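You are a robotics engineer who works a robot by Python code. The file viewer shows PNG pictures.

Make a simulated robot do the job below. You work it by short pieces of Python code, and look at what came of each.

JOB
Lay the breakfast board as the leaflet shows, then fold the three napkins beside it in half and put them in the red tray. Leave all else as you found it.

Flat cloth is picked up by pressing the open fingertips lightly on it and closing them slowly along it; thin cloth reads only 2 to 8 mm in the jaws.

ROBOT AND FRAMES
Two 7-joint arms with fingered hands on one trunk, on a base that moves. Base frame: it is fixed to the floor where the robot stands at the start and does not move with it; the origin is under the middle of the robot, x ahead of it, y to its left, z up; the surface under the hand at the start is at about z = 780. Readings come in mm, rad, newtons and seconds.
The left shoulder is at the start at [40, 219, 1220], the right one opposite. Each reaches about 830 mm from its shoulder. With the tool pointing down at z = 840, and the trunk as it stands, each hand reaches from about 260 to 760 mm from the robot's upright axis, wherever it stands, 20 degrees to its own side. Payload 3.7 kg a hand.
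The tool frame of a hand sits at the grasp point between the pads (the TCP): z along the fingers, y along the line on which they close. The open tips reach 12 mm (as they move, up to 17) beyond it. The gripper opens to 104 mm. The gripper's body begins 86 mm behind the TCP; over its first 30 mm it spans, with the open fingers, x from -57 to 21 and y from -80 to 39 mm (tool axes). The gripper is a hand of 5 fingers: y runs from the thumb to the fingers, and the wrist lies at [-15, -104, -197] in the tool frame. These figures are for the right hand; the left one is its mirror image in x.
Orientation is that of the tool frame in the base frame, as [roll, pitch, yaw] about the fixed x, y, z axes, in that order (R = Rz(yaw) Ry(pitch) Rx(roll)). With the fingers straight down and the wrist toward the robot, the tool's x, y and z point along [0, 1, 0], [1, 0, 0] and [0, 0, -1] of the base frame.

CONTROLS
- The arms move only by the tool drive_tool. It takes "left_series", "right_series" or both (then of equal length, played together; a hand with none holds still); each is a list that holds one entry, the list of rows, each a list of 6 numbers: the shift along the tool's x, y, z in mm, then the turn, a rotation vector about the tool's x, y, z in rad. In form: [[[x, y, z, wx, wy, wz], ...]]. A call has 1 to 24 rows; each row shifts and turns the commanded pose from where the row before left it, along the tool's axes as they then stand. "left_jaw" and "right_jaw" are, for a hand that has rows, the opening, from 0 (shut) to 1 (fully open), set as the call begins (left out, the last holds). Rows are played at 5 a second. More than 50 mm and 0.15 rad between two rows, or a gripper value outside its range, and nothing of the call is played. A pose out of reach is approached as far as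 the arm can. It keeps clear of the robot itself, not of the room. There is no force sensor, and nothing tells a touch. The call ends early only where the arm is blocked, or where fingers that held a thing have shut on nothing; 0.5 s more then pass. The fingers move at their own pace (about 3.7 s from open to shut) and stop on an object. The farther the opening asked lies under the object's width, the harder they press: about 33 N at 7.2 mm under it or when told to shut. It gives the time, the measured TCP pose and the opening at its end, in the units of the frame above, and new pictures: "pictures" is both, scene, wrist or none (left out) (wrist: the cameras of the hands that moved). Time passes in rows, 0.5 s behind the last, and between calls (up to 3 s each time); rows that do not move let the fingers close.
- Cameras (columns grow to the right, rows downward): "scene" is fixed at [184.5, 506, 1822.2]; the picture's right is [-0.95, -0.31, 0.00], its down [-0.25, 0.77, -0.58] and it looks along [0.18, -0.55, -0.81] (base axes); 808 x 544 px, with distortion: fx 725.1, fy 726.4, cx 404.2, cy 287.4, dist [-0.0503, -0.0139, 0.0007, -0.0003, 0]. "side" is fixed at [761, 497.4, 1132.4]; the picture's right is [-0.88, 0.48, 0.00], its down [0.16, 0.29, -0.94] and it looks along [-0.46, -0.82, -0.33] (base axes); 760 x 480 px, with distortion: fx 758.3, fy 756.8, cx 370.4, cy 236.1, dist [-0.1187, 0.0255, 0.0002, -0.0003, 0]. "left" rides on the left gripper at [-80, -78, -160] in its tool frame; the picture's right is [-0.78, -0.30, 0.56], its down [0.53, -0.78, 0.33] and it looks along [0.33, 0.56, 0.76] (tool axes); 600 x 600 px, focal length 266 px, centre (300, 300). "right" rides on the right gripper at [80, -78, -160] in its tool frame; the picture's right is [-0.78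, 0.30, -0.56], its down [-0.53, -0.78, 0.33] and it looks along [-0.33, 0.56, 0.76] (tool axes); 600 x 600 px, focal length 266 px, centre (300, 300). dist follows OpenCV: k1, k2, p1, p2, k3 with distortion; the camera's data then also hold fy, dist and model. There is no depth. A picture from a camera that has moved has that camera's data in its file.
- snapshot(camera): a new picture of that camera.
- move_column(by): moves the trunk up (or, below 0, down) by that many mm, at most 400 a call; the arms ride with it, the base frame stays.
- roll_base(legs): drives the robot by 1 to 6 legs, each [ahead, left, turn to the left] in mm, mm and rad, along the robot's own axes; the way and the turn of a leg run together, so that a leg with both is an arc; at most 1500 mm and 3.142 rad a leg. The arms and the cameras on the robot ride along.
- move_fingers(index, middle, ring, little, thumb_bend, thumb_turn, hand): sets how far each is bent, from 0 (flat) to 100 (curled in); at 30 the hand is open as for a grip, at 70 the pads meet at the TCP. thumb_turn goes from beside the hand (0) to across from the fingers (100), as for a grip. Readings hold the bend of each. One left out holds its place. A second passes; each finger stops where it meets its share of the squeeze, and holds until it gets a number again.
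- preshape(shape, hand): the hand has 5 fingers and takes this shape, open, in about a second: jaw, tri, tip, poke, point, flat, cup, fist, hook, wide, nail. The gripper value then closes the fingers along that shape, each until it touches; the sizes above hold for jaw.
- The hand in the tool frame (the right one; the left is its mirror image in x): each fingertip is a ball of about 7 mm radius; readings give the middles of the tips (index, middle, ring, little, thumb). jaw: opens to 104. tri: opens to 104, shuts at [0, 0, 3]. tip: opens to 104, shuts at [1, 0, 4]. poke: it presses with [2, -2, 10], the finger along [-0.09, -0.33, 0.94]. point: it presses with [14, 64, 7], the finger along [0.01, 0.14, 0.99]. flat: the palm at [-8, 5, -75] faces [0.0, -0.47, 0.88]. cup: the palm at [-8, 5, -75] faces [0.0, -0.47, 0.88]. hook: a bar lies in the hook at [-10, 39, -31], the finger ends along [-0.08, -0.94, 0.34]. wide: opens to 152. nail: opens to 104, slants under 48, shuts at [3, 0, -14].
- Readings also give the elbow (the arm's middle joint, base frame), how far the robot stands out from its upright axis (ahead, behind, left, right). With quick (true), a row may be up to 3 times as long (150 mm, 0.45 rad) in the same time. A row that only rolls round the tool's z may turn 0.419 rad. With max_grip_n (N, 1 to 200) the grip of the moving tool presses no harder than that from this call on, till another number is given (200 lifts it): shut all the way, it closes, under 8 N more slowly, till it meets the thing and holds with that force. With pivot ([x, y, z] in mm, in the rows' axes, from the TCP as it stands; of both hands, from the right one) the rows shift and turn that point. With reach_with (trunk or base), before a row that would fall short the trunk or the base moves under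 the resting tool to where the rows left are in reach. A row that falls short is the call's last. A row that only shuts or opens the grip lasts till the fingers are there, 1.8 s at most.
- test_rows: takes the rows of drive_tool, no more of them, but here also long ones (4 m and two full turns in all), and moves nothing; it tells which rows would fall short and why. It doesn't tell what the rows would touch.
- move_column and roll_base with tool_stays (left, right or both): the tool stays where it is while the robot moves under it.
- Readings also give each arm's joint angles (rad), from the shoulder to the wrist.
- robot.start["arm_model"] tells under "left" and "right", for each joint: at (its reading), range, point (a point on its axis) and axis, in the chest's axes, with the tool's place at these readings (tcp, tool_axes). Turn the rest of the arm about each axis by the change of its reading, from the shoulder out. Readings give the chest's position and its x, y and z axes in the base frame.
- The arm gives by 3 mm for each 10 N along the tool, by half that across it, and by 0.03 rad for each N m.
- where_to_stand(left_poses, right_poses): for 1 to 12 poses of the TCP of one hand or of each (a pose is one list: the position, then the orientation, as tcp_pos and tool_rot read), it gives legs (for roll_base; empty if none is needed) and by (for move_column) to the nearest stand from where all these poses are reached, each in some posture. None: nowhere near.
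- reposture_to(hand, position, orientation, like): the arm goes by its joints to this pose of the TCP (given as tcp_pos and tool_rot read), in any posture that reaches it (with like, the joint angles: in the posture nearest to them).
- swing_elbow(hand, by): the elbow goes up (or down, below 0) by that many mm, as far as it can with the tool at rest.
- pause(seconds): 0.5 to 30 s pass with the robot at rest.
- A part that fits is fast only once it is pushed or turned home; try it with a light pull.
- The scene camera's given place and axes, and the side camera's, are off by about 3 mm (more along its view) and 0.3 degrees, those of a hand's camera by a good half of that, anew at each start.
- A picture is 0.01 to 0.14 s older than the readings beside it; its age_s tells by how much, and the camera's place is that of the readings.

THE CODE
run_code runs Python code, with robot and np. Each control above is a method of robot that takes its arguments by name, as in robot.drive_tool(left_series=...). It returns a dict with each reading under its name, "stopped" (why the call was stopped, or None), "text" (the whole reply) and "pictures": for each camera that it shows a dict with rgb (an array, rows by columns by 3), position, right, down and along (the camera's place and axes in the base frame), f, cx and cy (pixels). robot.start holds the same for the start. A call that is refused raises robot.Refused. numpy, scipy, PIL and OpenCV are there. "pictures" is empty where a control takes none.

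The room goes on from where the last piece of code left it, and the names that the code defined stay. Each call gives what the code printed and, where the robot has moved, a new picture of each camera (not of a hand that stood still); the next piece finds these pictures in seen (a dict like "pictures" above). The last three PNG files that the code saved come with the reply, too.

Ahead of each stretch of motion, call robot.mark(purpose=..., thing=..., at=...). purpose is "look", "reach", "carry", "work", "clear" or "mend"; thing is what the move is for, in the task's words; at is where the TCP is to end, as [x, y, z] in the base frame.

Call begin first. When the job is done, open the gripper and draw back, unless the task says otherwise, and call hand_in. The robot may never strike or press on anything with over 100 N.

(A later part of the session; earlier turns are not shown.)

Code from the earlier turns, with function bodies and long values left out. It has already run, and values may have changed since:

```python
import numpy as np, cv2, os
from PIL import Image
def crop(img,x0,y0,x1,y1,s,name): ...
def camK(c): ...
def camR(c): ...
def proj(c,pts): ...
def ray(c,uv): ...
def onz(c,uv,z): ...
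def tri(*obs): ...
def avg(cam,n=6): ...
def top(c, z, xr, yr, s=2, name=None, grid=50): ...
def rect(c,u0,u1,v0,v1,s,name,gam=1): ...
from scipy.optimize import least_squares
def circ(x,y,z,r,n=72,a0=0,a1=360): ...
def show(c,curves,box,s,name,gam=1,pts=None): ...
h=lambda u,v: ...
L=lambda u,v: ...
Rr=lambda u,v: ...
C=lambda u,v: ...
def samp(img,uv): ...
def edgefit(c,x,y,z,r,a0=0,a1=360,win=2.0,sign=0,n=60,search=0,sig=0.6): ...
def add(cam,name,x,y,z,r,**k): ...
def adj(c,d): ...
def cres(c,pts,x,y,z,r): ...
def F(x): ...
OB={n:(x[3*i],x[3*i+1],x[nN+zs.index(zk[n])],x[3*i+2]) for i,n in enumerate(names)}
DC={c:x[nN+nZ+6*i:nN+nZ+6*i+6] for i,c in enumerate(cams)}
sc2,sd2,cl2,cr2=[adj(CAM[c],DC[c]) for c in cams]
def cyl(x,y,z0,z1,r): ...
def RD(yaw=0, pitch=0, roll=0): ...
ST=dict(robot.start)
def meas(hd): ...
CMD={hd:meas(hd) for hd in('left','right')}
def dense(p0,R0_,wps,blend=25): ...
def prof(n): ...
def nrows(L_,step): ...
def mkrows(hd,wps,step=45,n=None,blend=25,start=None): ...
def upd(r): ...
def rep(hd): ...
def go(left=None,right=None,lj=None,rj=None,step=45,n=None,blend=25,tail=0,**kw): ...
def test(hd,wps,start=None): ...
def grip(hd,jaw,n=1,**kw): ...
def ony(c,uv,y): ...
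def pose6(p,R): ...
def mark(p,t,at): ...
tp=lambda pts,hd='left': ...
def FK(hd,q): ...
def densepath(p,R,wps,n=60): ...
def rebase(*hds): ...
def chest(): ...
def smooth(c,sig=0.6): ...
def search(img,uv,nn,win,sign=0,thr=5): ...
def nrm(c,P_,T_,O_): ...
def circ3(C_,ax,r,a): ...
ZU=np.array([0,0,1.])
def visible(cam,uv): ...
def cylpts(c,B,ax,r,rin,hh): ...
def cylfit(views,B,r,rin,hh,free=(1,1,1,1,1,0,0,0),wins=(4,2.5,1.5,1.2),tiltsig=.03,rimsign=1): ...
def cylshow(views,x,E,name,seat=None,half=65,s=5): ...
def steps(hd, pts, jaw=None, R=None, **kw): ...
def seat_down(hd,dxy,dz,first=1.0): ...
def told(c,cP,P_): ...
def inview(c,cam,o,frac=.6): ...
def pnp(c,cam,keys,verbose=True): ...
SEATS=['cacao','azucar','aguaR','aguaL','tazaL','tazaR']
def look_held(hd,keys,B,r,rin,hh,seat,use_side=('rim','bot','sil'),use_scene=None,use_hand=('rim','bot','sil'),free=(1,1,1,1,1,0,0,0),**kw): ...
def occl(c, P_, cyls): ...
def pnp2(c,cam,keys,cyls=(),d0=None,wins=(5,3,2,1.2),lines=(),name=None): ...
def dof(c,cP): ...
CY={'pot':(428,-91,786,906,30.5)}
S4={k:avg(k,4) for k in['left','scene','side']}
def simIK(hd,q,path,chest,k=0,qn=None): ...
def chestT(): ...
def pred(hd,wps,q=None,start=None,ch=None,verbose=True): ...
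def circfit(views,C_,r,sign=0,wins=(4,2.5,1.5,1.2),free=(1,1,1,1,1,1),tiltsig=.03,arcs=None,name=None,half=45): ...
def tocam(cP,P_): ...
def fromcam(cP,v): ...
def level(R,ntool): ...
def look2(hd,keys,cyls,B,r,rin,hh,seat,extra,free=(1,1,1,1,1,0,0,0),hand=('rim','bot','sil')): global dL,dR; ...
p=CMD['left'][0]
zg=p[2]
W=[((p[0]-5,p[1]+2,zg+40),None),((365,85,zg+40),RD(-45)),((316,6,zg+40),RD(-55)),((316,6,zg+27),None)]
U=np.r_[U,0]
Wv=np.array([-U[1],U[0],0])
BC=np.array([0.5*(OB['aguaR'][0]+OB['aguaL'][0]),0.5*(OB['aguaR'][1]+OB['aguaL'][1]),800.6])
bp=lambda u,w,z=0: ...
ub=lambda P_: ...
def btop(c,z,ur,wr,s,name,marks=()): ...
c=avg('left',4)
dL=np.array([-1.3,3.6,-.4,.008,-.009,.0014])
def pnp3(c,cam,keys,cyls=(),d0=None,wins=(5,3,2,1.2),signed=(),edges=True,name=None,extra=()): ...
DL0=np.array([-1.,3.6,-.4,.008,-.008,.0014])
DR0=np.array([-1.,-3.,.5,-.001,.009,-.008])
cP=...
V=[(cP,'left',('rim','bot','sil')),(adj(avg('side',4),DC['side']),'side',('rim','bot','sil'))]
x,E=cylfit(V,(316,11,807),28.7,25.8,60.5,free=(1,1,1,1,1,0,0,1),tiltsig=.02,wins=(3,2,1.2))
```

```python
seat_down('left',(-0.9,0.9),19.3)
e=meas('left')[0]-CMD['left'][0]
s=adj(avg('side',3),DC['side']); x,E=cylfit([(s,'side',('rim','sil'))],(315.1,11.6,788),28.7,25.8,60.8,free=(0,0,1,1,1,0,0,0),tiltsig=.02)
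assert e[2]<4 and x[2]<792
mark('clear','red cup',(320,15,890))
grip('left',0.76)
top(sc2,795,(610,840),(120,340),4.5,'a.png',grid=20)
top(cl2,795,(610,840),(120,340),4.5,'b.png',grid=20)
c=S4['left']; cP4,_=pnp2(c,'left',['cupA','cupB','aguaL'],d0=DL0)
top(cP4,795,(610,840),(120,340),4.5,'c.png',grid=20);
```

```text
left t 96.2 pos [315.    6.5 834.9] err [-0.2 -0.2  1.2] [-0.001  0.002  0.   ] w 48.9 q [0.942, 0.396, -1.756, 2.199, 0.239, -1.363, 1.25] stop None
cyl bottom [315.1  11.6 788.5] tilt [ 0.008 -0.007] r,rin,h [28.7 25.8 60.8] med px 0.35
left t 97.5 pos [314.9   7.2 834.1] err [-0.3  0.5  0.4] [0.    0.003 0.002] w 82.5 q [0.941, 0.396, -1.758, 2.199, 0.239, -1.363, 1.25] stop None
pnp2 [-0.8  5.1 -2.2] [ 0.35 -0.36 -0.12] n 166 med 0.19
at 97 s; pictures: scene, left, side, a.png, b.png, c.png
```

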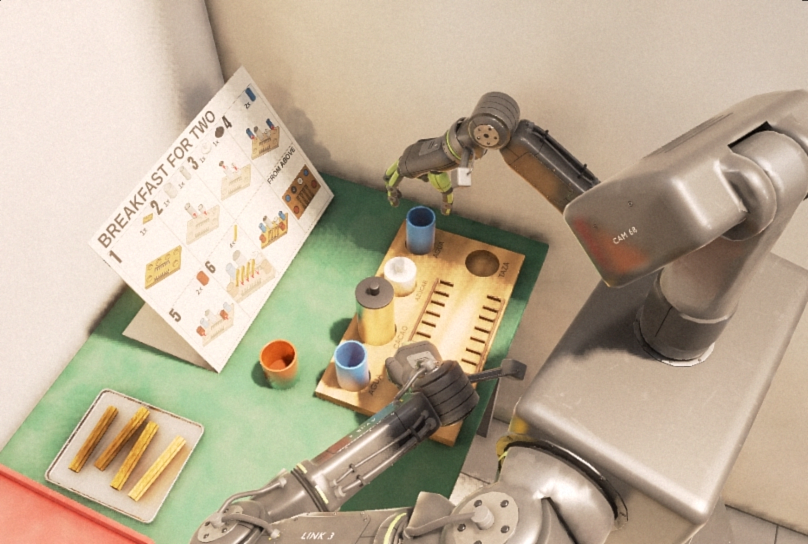

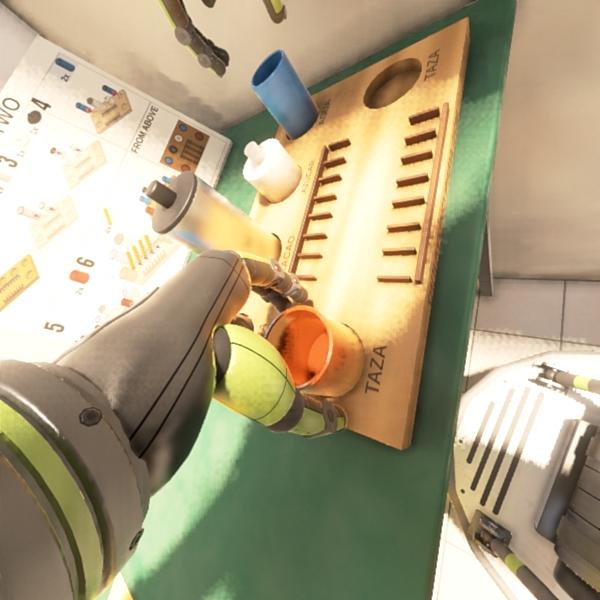

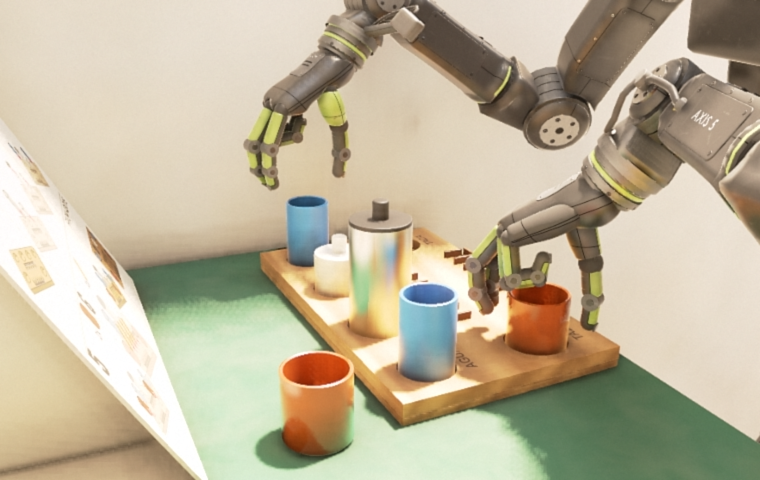

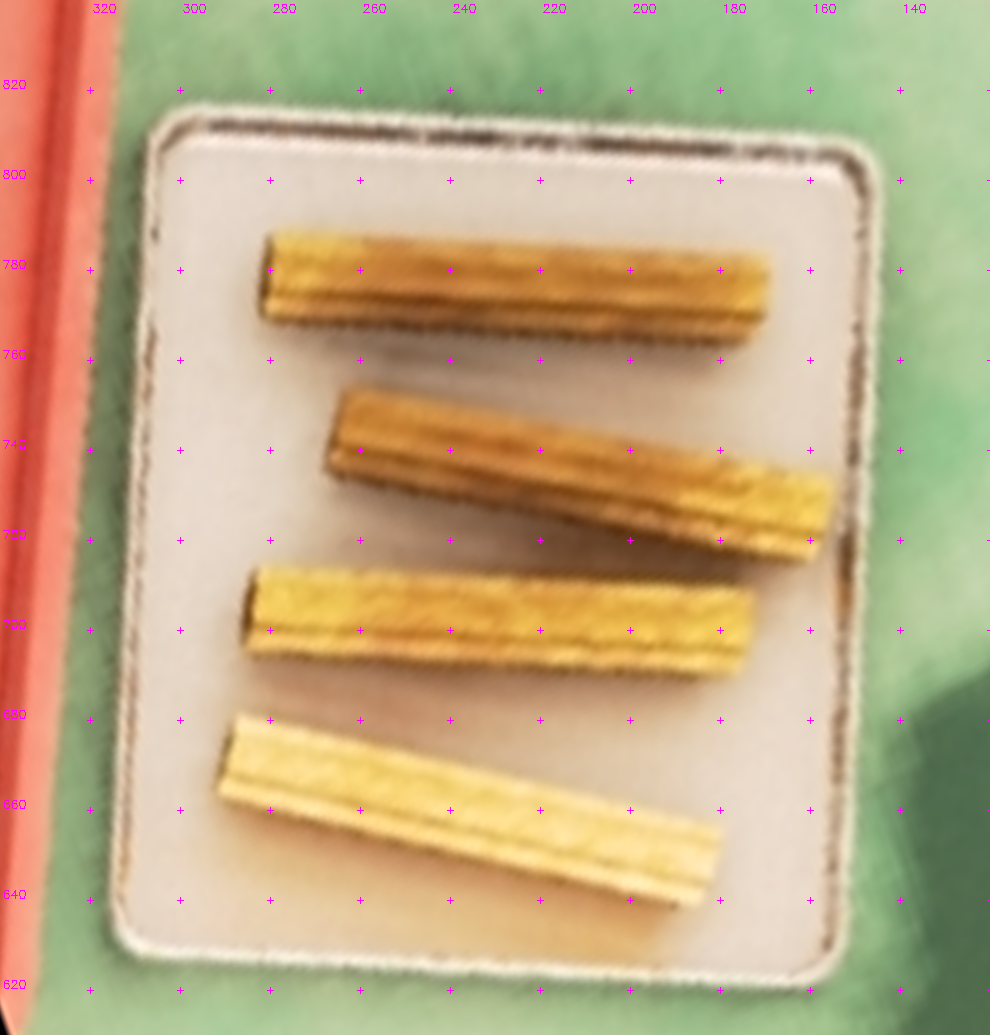

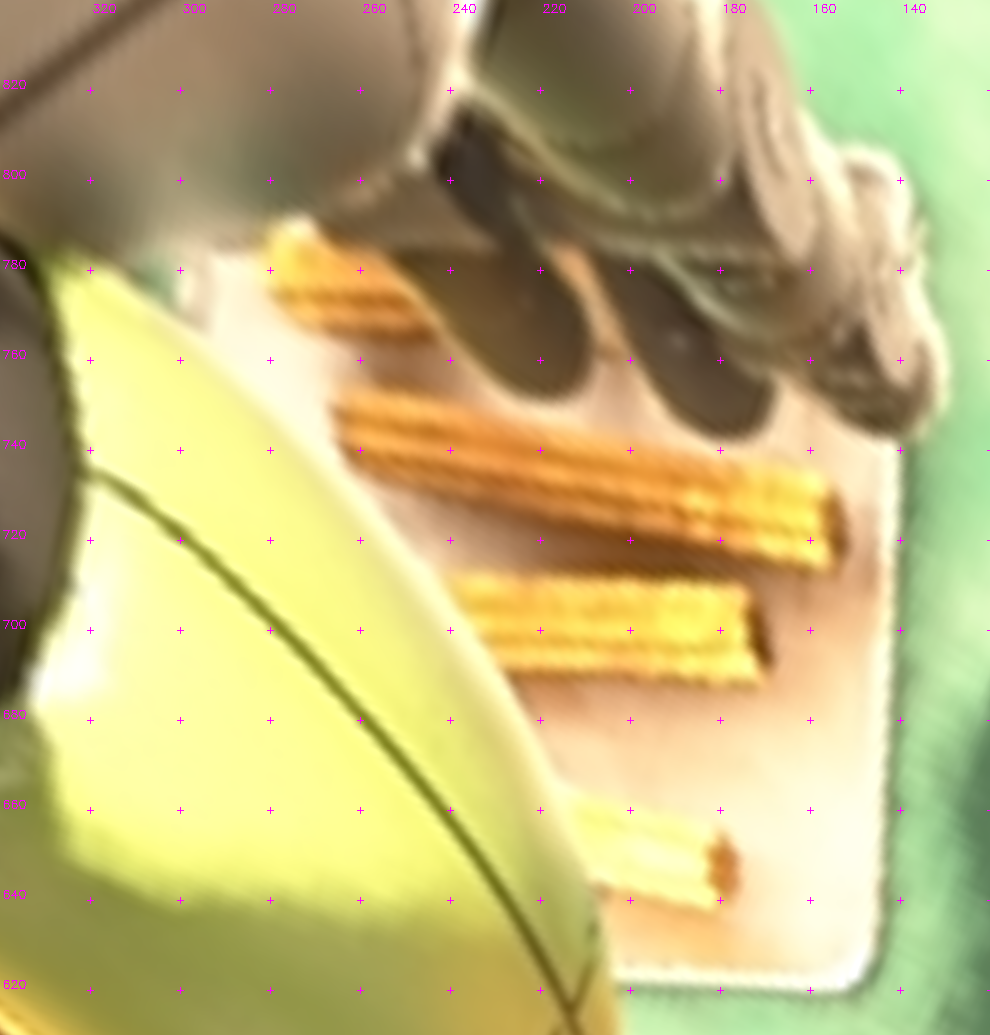

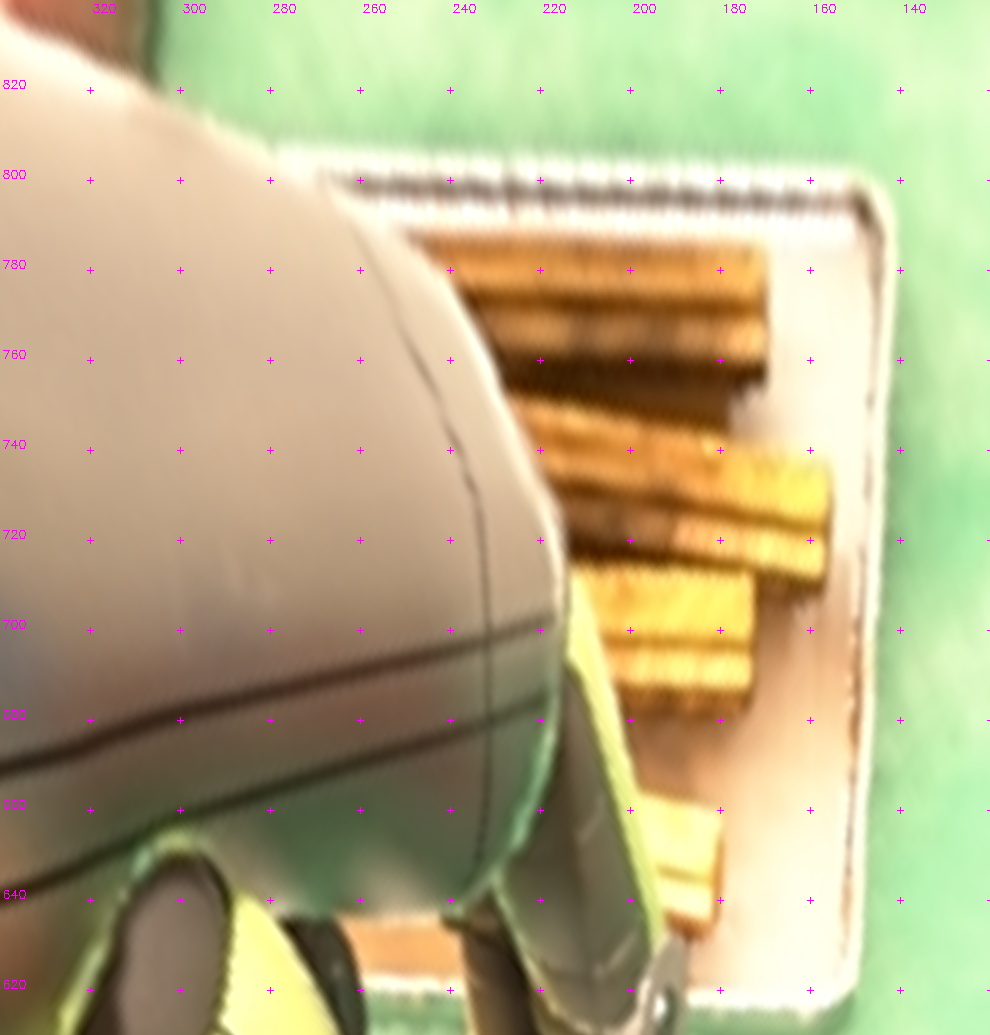

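```python
rebase(); p=CMD['left'][0]
WL=[((p[0]+3,p[1],895),None),((430,110,905),RD(-40)),((660,230,885),RD(-12.6)),((660,230,835),RD(-12.6))]
pred('left',WL)
go(left=WL[:1],step=35)
mark('clear','red cup',(660,230,835))
go(left=WL[1:],step=45,lj=0.27)
mark('reach','red cup',(554,30,828))
rebase()
WR=[((540,-215,925),RD(0)),((556,-60,915),RD(5)),((554,30,900),RD(8)),((554,30,872),RD(8))]
pred('right',WR); test('right',WR)
```

```text
[318.   7. 895.] q [ 1.04  0.38 -1.65  2.31  0.41 -1.49  1.24] elb [ 430.  345. 1067.] ey 345.0 355.0 ez 1041.0 margin j4 0.20 res 0.0
[430. 110. 905.] q [ 1.09  0.83 -1.55  2.34  0.51 -1.29  1.21] elb [ 412.  477. 1116.] ey 345.0 477.0 ez 1067.0 margin j4 0.16 res 0.0
[660. 230. 885.] q [ 1.16  0.95 -1.46  1.69  0.75 -0.99  1.05] elb [ 402.  507. 1143.] ey 477.0 515.0 ez 1116.0 margin j4 0.17 res 0.0
[660. 230. 835.] q [ 1.08  0.9  -1.49  1.6   0.66 -0.9   1.1 ] elb [ 402.  497. 1122.] ey 497.0 507.0 ez 1122.0 margin j4 0.82 res 0.0
left t 99.0 pos [317.2   7.2 893.8] err [-0.7  0.  -1.2] [ 0.     0.    -0.002] w 82.5 q [1.052, 0.38, -1.669, 2.316, 0.403, -1.485, 1.251] stop None
left t 102.1 pos [660.7 230.2 832.8] err [ 0.7  0.2 -2.2] [-0.008 -0.002 -0.004] w 27.0 q [1.093, 0.911, -1.508, 1.611, 0.656, -0.881, 1.114] stop None
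[ 540. -215.  925.] q [ 0.6   0.28 -0.25  1.65  0.44 -1.5   0.02] elb [ 181. -226.  977.] ey -265.0 -226.0 ez 956.0 margin j6 0.48 res 0.0
[556. -60. 915.] q [ 0.6   0.04 -0.49  1.66  0.23 -1.52  0.18] elb [ 208. -152.  966.] ey -226.0 -152.0 ez 966.0 margin j2 0.44 res 0.0
[554.  30. 900.] q [ 0.57 -0.1  -0.62  1.6   0.12 -1.48  0.26] elb [ 214. -105.  964.] ey -152.0 -105.0 ez 964.0 margin j2 0.30 res 0.0
[554.  30. 872.] q [ 0.54 -0.09 -0.64  1.56  0.1  -1.41  0.26] elb [ 203. -106.  957.] ey -106.0 -105.0 ez 957.0 margin j2 0.30 res 0.0
every row is in reach
right fingertips at the last pose, as now bent (base frame): [[596.0, 44.0, 869.0], [599.0, 26.0, 869.0], [552.0, 4.0, 928.0], [552.0, -9.0, 935.0], [513.0, 23.0, 870.0]]
at 102 s; pictures: scene, left, side
```

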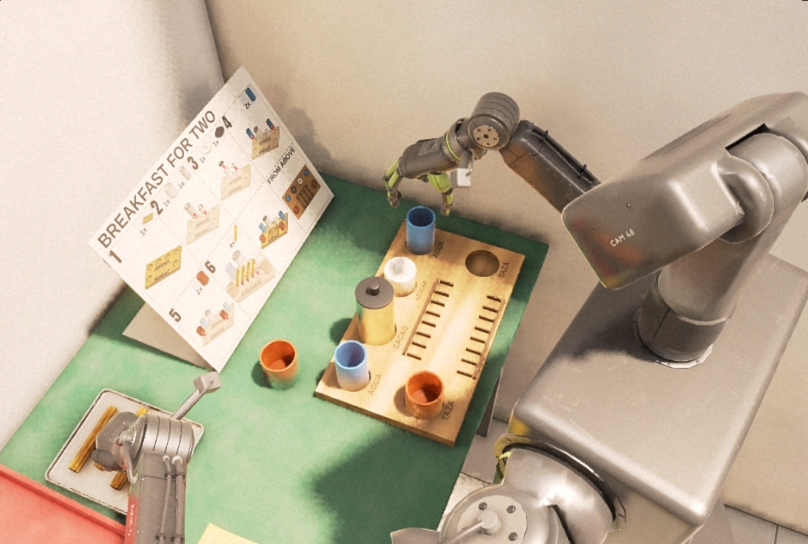

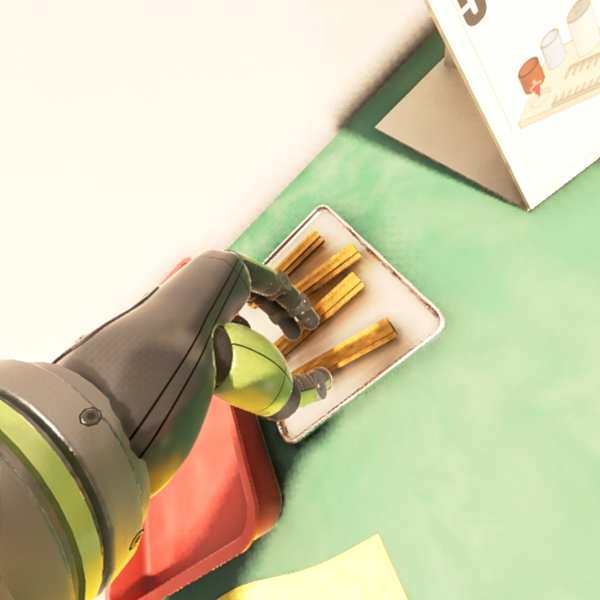

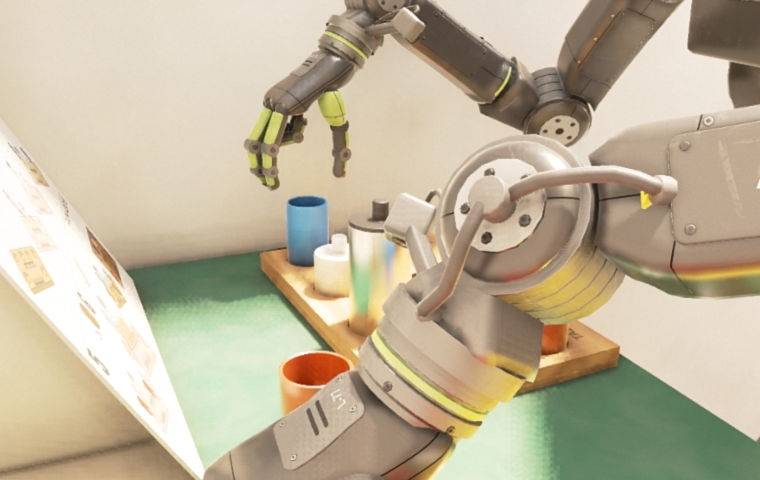

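```python
go(right=WR,step=45,rj=0.78)
c=avg('right',4)
cP,d=pnp3(c,'right',['cupA','gL','aguaL'],cyls=list(CY.values()),d0=DR0,wins=(8,5,3,2,1.2),name='a.png')
g=told(c,cP,OB['cupA'][:3]); print(g)
for z in(839,842,845): print(z,edgefit(c,g[0],g[1],z,25.8,sign=1,search=4)[0])
```

```text
right t 105.7 pos [554.9  29.  873.1] err [ 0.9 -1.   1.1] [-0.     0.002 -0.005] w 82.2 q [0.684, 0.073, -0.871, 1.564, 0.279, -1.368, 0.496] stop None
pnp3 [-3.7 -8.4 -4.8] [ 0.83 -0.23 -0.5 ] n 120 med 0.24
[553.59984299  31.68900291 846.62660328]
839 [556.5  28.8  27.4]
842 [555.1  29.9  27. ]
845 [553.7  30.9  26.6]
at 106 s; pictures: scene, right, side, a.png
```

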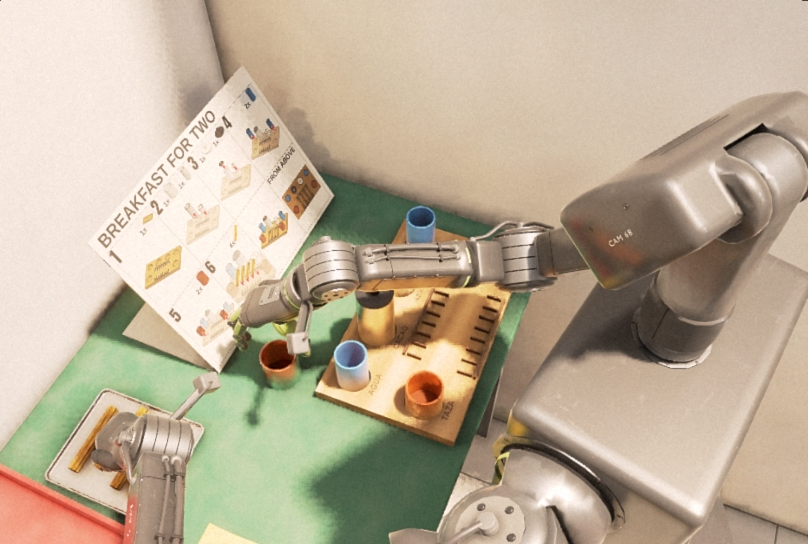

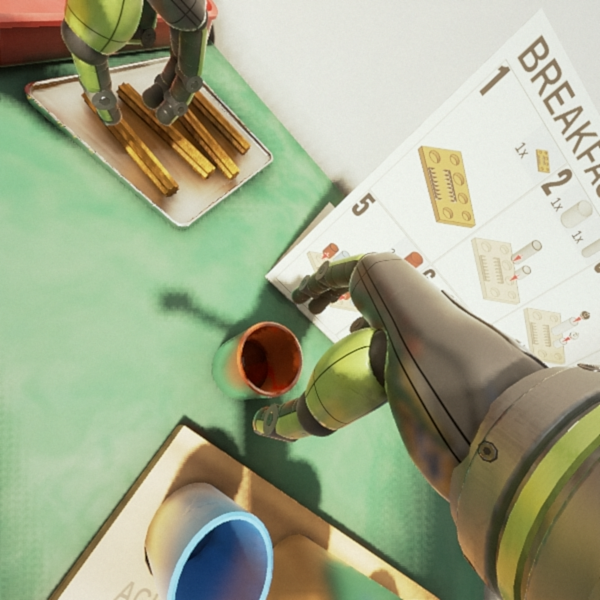

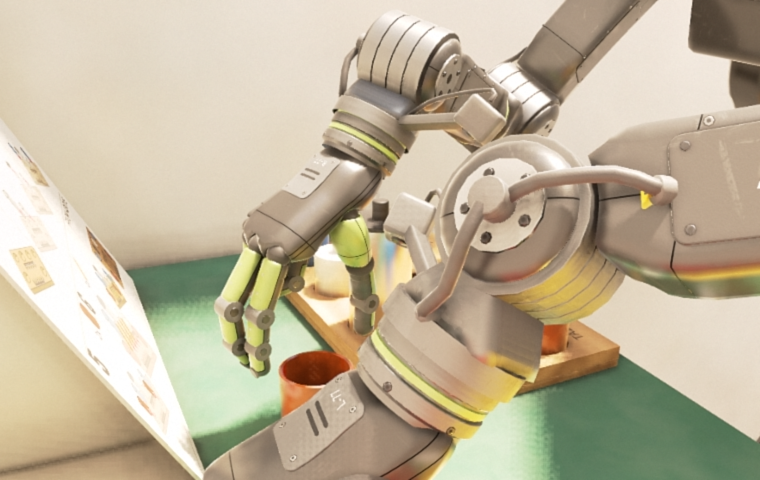

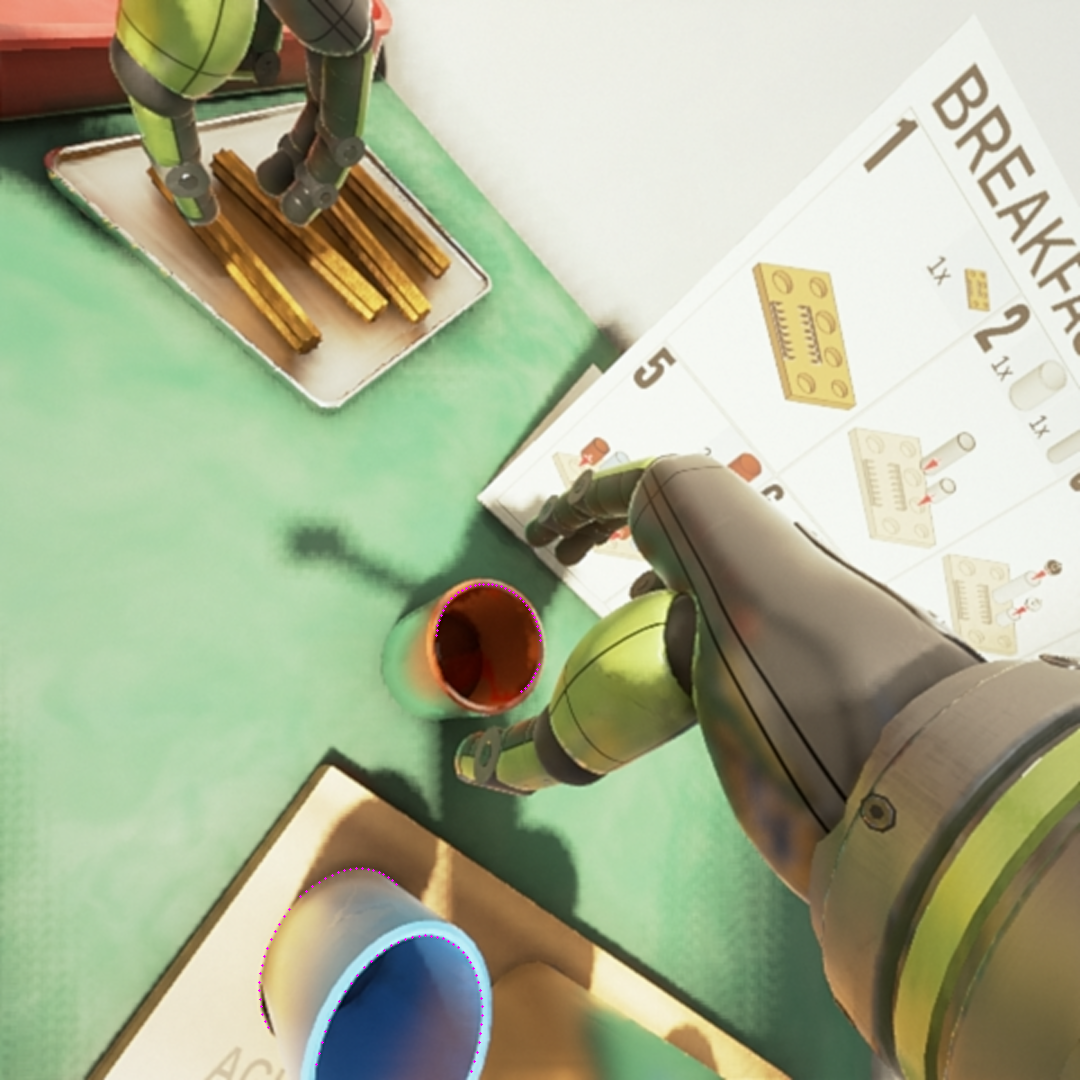

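```python
RC=c
rebase()
go(right=[((554.3,30.6,853),None),((554.3,30.6,828.5),None)],step=20,rj=0.75)
grip('right',0.0,max_grip_n=12); print(ST['right_fingertips'],ST['right_elbow'])
rebase(); p=CMD['right'][0]; zg=p[2]
for yw in(0,-15,-30):
    WR=[((p[0],p[1]-3,zg+85),None),((545,-150,zg+105),RD(0)),((420,-245,zg+108),RD(yw)),((302,-275,zg+100),RD(yw)),((302,-275,zg+27),None)]
    pred('right',WR); print()
```

```text
right t 106.9 pos [554.4  30.6 828.1] err [ 0.1  0.  -0.4] [ 0.002  0.    -0.   ] w 77.4 q [0.628, 0.073, -0.895, 1.48, 0.239, -1.246, 0.496] stop None
right t 108.8 pos [554.8  30.6 828.2] err [ 0.5  0.  -0.3] [ 0.     0.    -0.002] w 49.0 q [0.63, 0.072, -0.894, 1.48, 0.237, -1.246, 0.496] stop None
[[8.1, 31.2, 3.1], [-8.8, 29.9, 4.0], [-24.9, -6.8, -59.9], [-36.4, -6.9, -65.7], [0.0, -34.6, 2.8]] [210.1, -157.1, 971.1]
[555.  28. 913.] q [ 0.74  0.06 -0.84  1.62  0.31 -1.47  0.49] elb [ 237. -162.  995.] ey -162.0 -156.0 ez 972.0 margin j2 0.47 res 0.0
[ 545. -150.  933.] q [ 0.71  0.39 -0.6   1.71  0.52 -1.45  0.36] elb [ 191. -257. 1006.] ey -257.0 -162.0 ez 994.0 margin j2 0.47 res 0.0
[ 420. -245.  936.] q [ 0.37  0.79 -0.32  2.07  0.77 -1.4   0.3 ] elb [  56. -332. 1017.] ey -332.0 -257.0 ez 1002.0 margin j4 0.45 res 0.0
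[ 302. -275.  928.] q [-0.31  1.03  0.21  2.32  0.94 -1.19  0.26] elb [ -84. -344. 1064.] ey -350.0 -332.0 ez 1017.0 margin j4 0.19 res 0.0
[ 302. -275.  855.] q [-0.35  0.92  0.07  2.2   0.78 -1.03  0.18] elb [ -94. -320. 1036.] ey -344.0 -320.0 ez 1036.0 margin j4 0.19 res 0.0

[555.  28. 913.] q [ 0.74  0.06 -0.84  1.62  0.31 -1.47  0.49] elb [ 237. -162.  995.] ey -162.0 -156.0 ez 972.0 margin j2 0.47 res 0.0
[ 545. -150.  933.] q [ 0.71  0.39 -0.6   1.71  0.52 -1.45  0.36] elb [ 191. -257. 1006.] ey -257.0 -162.0 ez 994.0 margin j2 0.47 res 0.0
[ 420. -245.  936.] q [ 0.37  0.72 -0.34  2.12  0.56 -1.54  0.56] elb [  67. -318. 1003.] ey -318.0 -257.0 ez 998.0 margin j4 0.39 res 0.0
[ 302. -275.  928.] q [-0.25  0.97  0.14  2.39  0.7  -1.33  0.57] elb [ -76. -336. 1046.] ey -338.0 -318.0 ez 1003.0 margin j4 0.12 res 0.0
[ 302. -275.  855.] q [-0.33  0.87  0.02  2.27  0.53 -1.15  0.51] elb [ -91. -308. 1021.] ey -336.0 -308.0 ez 1021.0 margin j4 0.12 res 0.0

[555.  28. 913.] q [ 0.74  0.06 -0.84  1.62  0.31 -1.47  0.49] elb [ 237. -162.  995.] ey -162.0 -156.0 ez 972.0 margin j2 0.47 res 0.0
[ 545. -150.  933.] q [ 0.71  0.39 -0.6   1.71  0.52 -1.45  0.36] elb [ 191. -257. 1006.] ey -257.0 -162.0 ez 994.0 margin j2 0.47 res 0.0
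[ 420. -245.  936.] q [ 0.4   0.64 -0.38  2.14  0.36 -1.7   0.78] elb [  84. -300.  989.] ey -300.0 -257.0 ez 989.0 margin j6 0.31 res 0.0
[ 302. -275.  928.] q [-0.15  0.89  0.02  2.44  0.5  -1.54  0.82] elb [ -56. -325. 1022.] ey -325.0 -300.0 ez 989.0 margin j4 0.08 res 0.0
[ 302. -275.  855.] q [-0.27  0.81 -0.07  2.31  0.31 -1.32  0.8 ] elb [ -79. -298. 1004.] ey -325.0 -298.0 ez 1004.0 margin j4 0.08 res 0.0
at 109 s; pictures: scene, right, side
```

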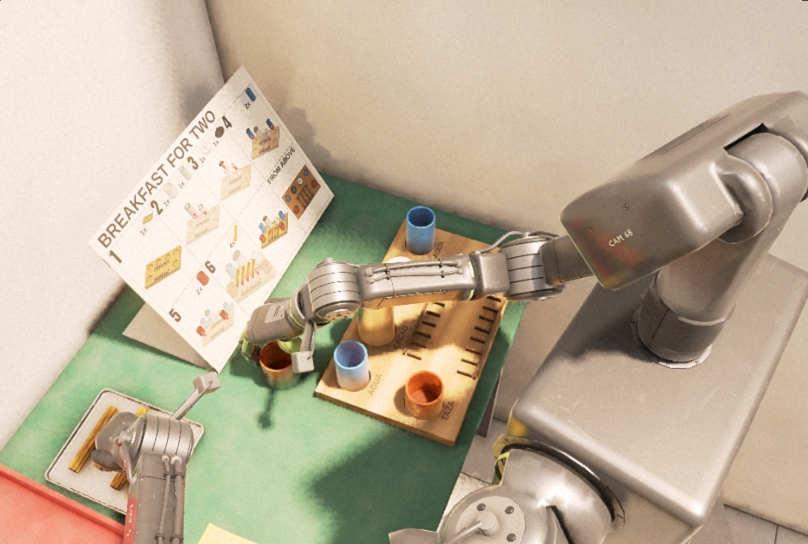

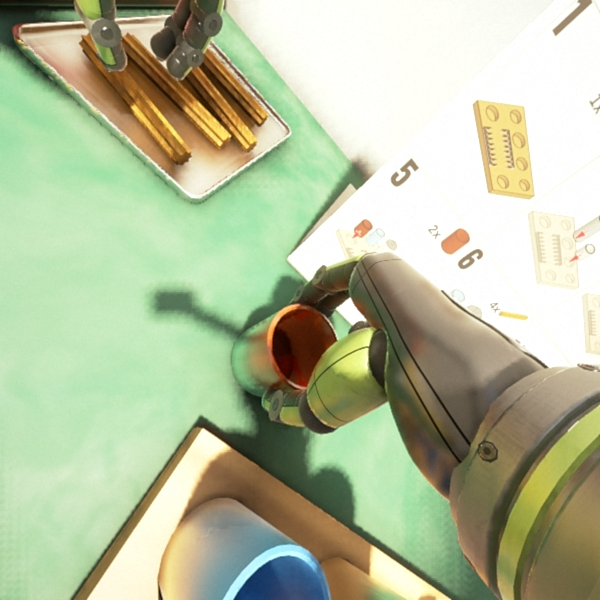

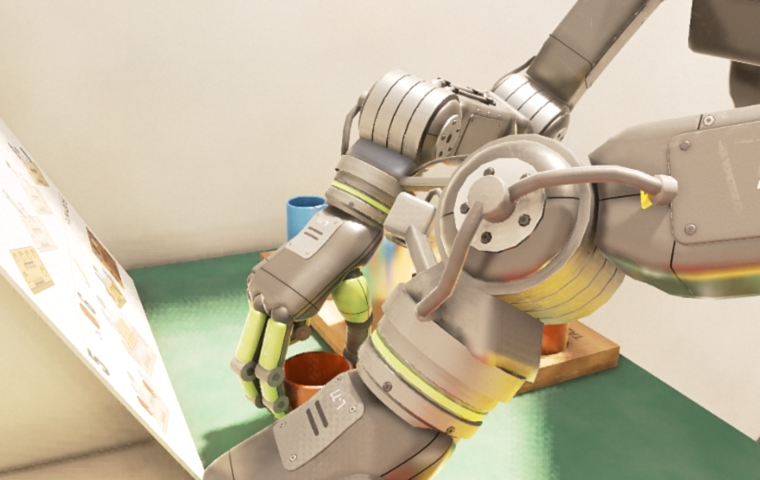

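```python
mark('carry','red cup',(302,-275,835))
go(right=[((p[0],p[1]-3,zg+85),None),((545,-170,zg+105),RD(0))],step=38)
print(ST['right_elbow'])
r=robot.swing_elbow(hand='right',by=-48); upd(r); print(r['stopped'],ST['right_elbow'],ST['right_joint angles'])
rebase()
WR=[((420,-245,zg+108),RD(-5)),((302,-275,zg+100),RD(-10)),((302,-275,zg+27),None)]
pred('right',WR); r=test('right',[(w[0],RD(-10) if w[1] is None else w[1]) for w in WR])
```

```text
right t 112.0 pos [ 545.5 -169.5  932.8] err [ 0.5  0.5 -0.4] [-0.     0.004  0.007] w 48.6 q [0.717, 0.422, -0.581, 1.696, 0.557, -1.442, 0.321] stop None
[185.1, -267.0, 1009.0]
None [196.0, -175.8, 967.0] [0.578, 0.105, -0.209, 1.695, 0.271, -1.588, -0.017]
[ 420. -245.  936.] q [ 0.3   0.29  0.05  2.09  0.43 -1.73 -0.04] elb [ 101. -211.  936.] ey -211.0 -175.0 ez 936.0 margin j6 0.28 res 0.0
[ 302. -275.  928.] q [-0.05  0.34  0.37  2.38  0.58 -1.74 -0.08] elb [  -5. -201.  924.] ey -212.0 -201.0 ez 924.0 margin j4 0.14 res 0.0
[ 302. -275.  855.] q [-0.2   0.26  0.34  2.25  0.5  -1.48 -0.2 ] elb [ -41. -163.  918.] ey -201.0 -163.0 ez 918.0 margin j4 0.14 res 0.0
every row is in reach
right fingertips at the last pose, as now bent (base frame): [[334.0, -272.0, 851.0], [330.0, -288.0, 850.0], [293.0, -299.0, 919.0], [290.0, -311.0, 925.0], [268.0, -269.0, 851.0]]
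at 113 s; pictures: scene, right, side
```

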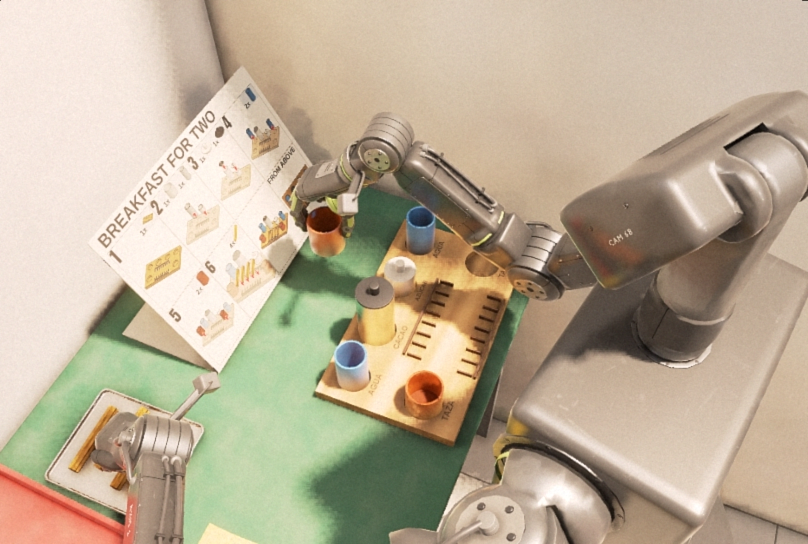

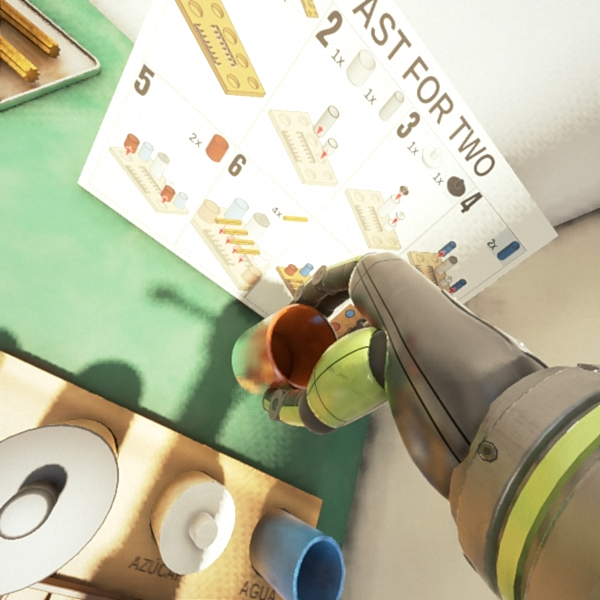

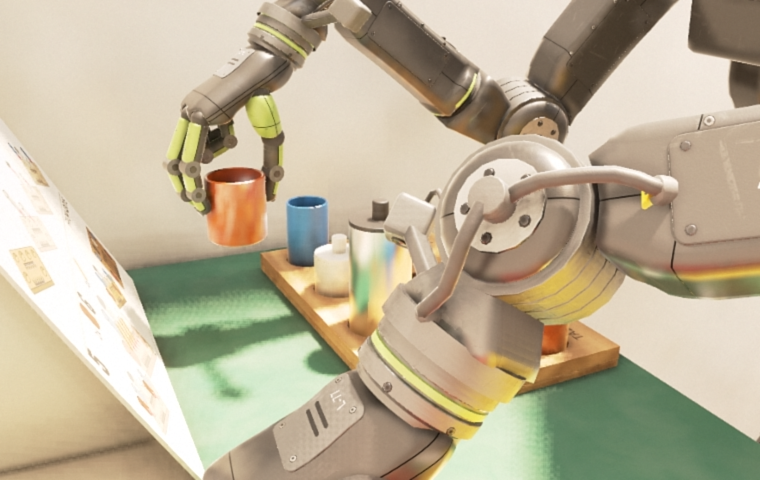

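```python
WR=[((420,-245,zg+108),RD(3)),((303,-275,zg+98),RD(3)),((303,-275,zg+27),None)]
go(right=WR,step=36); print(ST['right_elbow'])
c=avg('right',4)
cP,d=pnp3(c,'right',['tazaR','cacao','azucar','aguaR','gR'],cyls=list(CY.values())+[(297,-279,808,868,29)],d0=DR0,signed=['tazaR'],name='b.png',wins=(7,5,3,2,1.2))
V=[(cP,'right',('rim','bot','sil')),(adj(avg('scene',4),DC['scene']),'scene',('rim','bot','sil'))]
x,E=cylfit(V,(297,-279,808),28.7,25.8,60.8,tiltsig=.02); cylshow(V,x,E,'c.png',OB['tazaR'],half=55); print(np.array(OB['tazaR'][:3])-x[:3])
```

```text
right t 116.1 pos [ 303.1 -275.5  854.1] err [ 0.1 -0.5 -1.1] [ 0.004 -0.003  0.002] w 48.8 q [-0.204, 0.386, 0.333, 2.185, 0.724, -1.443, -0.342] stop None
[-51.9, -200.1, 931.9]
pnp3 [-2.6 -2.5 -0.4] [-0.04  0.44 -0.49] n 163 med 0.21
cyl bottom [ 296.4 -275.6  812.5] tilt [-0.006  0.008] r,rin,h [28.7 25.8 60.8] med px 0.22
[  0.73174682  -3.74102941 -11.8462683 ]
at 116 s; pictures: scene, right, side, b.png, c.png
```

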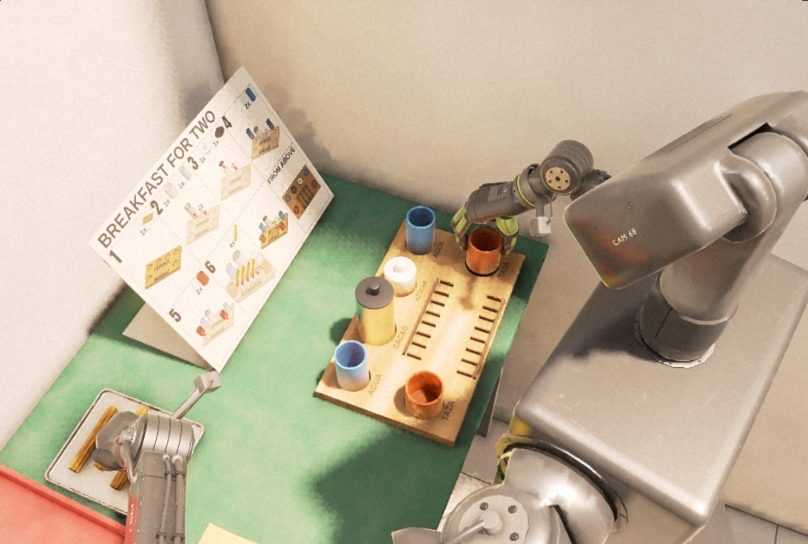

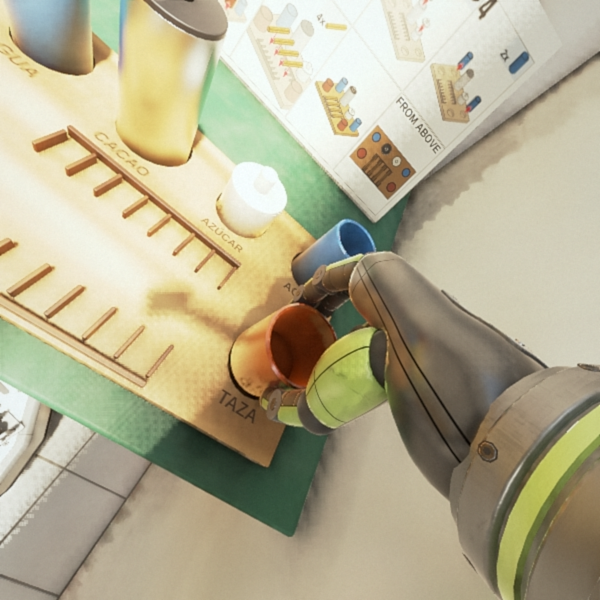

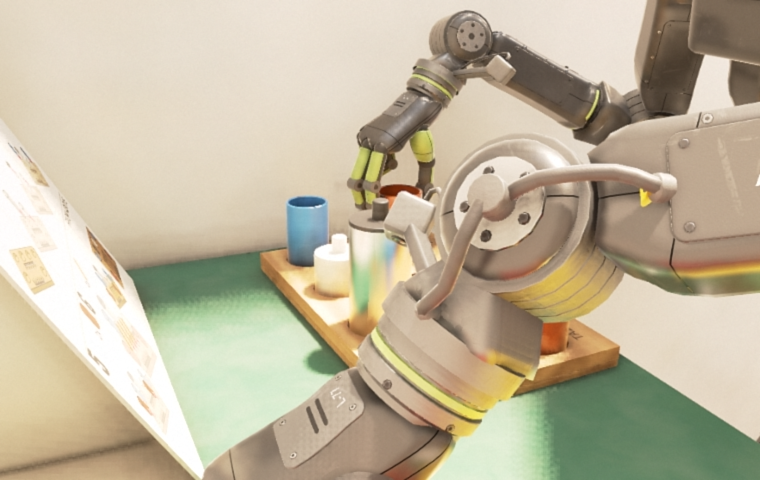

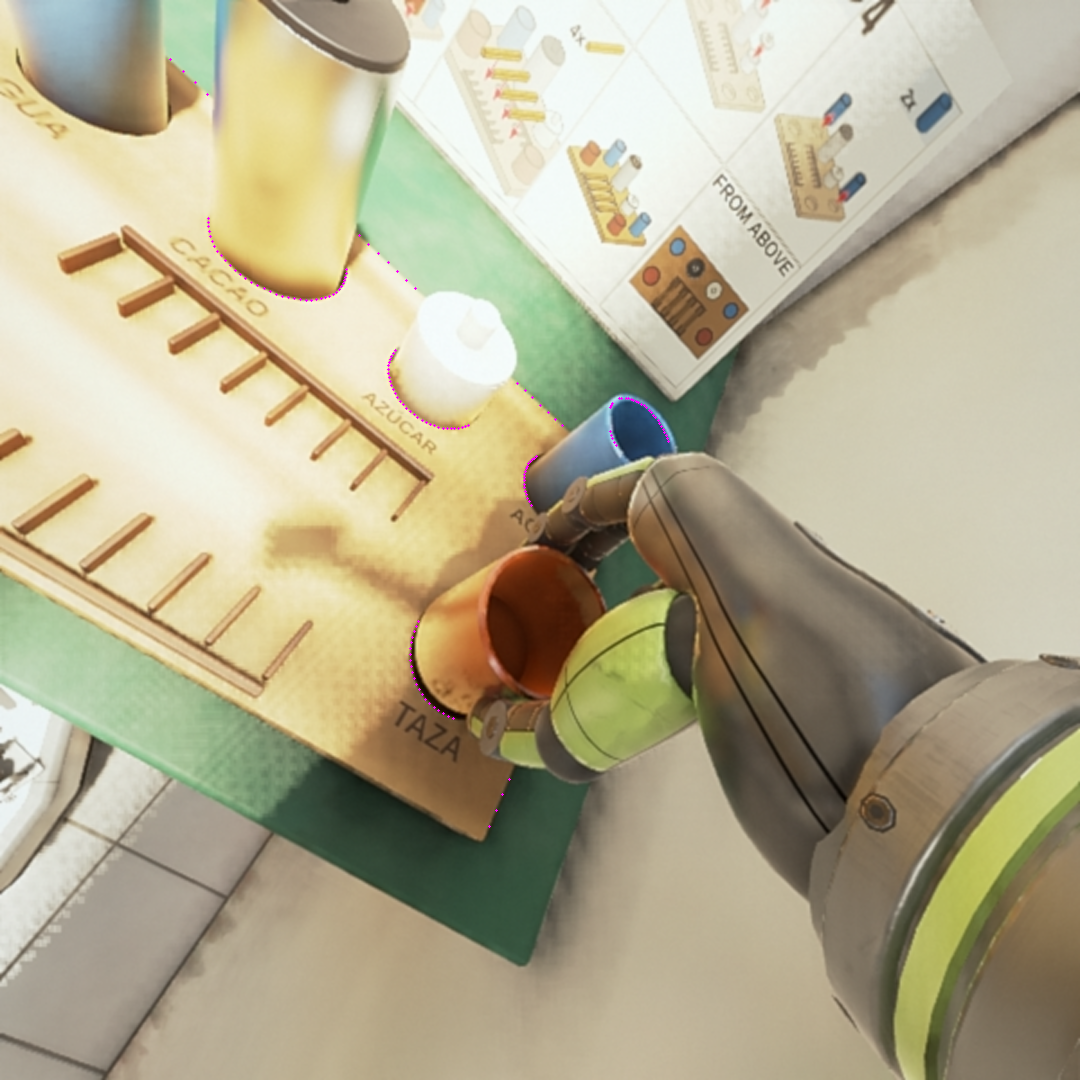

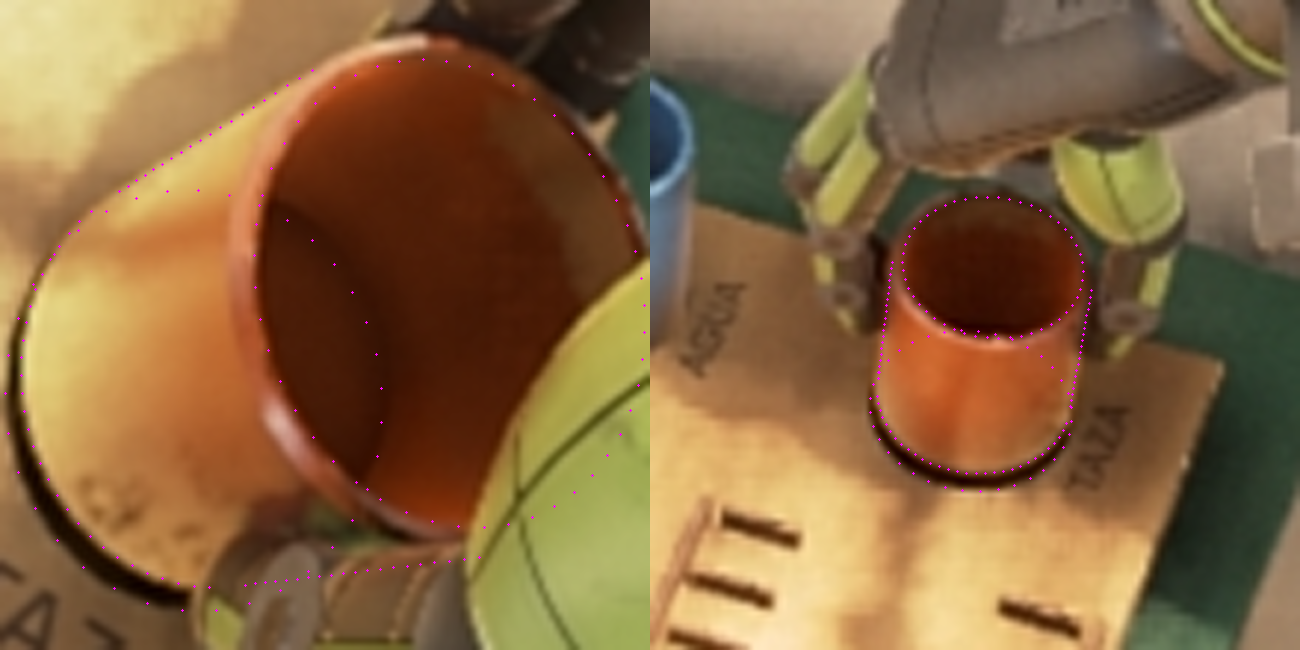

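```python
seat_down('right',(0.7,-3.7),24.5,first=4)
e=meas('right')[0]-CMD['right'][0]
c=avg('right',3); cP,d=pnp3(c,'right',['cacao','azucar','aguaR','gR','aguaL'],cyls=list(CY.values())+[(297,-279,788,850,29)],d0=d,wins=(3,2,1.2))
V=[(cP,'right',('rim','sil')),(adj(avg('scene',4),DC['scene']),'scene',('rim','sil'))]
x,E=cylfit(V,(297,-279,788),28.7,25.8,60.8,tiltsig=.02); cylshow(V,x,E,'c.png',OB['tazaR'],half=55)
assert e[2]<4 and x[2]<793
mark('clear','red cup',(170,-290,900))
grip('right',0.76)
rebase(); p=CMD['right'][0]
for tg,R_ in [((190,-295,890),RD(-17)),((170,-290,880),RD(-30)),((150,-290,860),RD(-17))]:
    WR=[((p[0],p[1],888),RD(3)),((230,-292,888),R_),(tg,R_)]
    pred('right',WR); r=test('right',WR)
```

```text
right t 117.8 pos [ 304.3 -278.9  831.4] err [0.5 0.3 1.8] [0. 0. 0.] w 48.4 q [-0.22, 0.358, 0.326, 2.124, 0.707, -1.382, -0.4] stop None
pnp3 [-1.3 -3.2 -2.5] [ 0.03  0.3  -0.16] n 193 med 0.28
cyl bottom [ 297.2 -278.   791.5] tilt [-0.001 -0.   ] r,rin,h [28.7 25.8 60.8] med px 0.23
right t 119.3 pos [ 304.1 -279.4  830.2] err [ 0.3 -0.2  0.6] [0. 0. 0.] w 80.9 q [-0.222, 0.358, 0.326, 2.122, 0.707, -1.381, -0.401] stop None
[ 304. -279.  888.] q [-0.14  0.42  0.36  2.23  0.75 -1.55 -0.29] elb [ -37. -216.  935.] ey -216.0 -191.0 ez 929.0 margin j4 0.28 res 0.0
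[ 230. -292.  888.] q [-0.37  0.28  0.57  2.43  0.62 -1.53 -0.13] elb [ -95. -156.  933.] ey -216.0 -156.0 ez 932.0 margin j4 0.08 res 0.0
[ 190. -295.  890.] q [-0.5   0.24  0.71  2.48  0.74 -1.5  -0.2 ] elb [-130. -138.  946.] ey -156.0 -138.0 ez 933.0 margin j4 0.04 res 0.0
every row is in reach
right fingertips at the last pose, as now bent (base frame): [[237.0, -299.0, 886.0], [232.0, -316.0, 886.0], [176.0, -316.0, 947.0], [171.0, -326.0, 952.0], [144.0, -280.0, 886.0]]
[ 304. -279.  888.] q [-0.14  0.42  0.36  2.23  0.75 -1.55 -0.29] elb [ -37. -216.  935.] ey -216.0 -191.0 ez 929.0 margin j4 0.28 res 0.0
[ 230. -292.  888.] q [-0.35  0.2   0.51  2.48  0.39 -1.57  0.04] elb [ -83. -134.  925.] ey -216.0 -134.0 ez 925.0 margin j4 0.03 res 0.0
[ 170. -290.  880.] q [ 0.09 -0.37  1.16  2.48  0.31 -1.8  -0.87] elb [ 87.  -9. 921.] ey -134.0 -9.0 ez 909.0 margin j4 0.03 res 16.0
right hand would fall short: row 3 (row 3: joint 4 at its end (1 is at the shoulder); short by 41.0 mm and 0.0 rad; the last pose is in reach with the trunk moved by -350.0 mm; with reach_with the robot looks for a place from which the rows are in reach)
right fingertips at the last pose, as now bent (base frame): [[215.0, -305.0, 876.0], [207.0, -320.0, 876.0], [151.0, -307.0, 936.0], [144.0, -315.0, 941.0], [128.0, -265.0, 876.0]]
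[ 304. -279.  888.] q [-0.14  0.42  0.36  2.23  0.75 -1.55 -0.29] elb [ -37. -216.  935.] ey -216.0 -191.0 ez 929.0 margin j4 0.28 res 0.0
[ 230. -292.  888.] q [-0.37  0.28  0.57  2.43  0.62 -1.53 -0.13] elb [ -95. -156.  933.] ey -216.0 -156.0 ez 932.0 margin j4 0.08 res 0.0
[ 150. -290.  860.] q [-0.67  0.14  0.77  2.45  0.8  -1.33 -0.35] elb [-167.  -93.  967.] ey -156.0 -93.0 ez 933.0 margin j4 0.06 res 0.0
every row is in reach
right fingertips at the last pose, as now bent (base frame): [[198.0, -294.0, 855.0], [193.0, -311.0, 856.0], [136.0, -311.0, 916.0], [131.0, -321.0, 921.0], [104.0, -275.0, 856.0]]
at 119 s; pictures: scene, right, side, c.png
```

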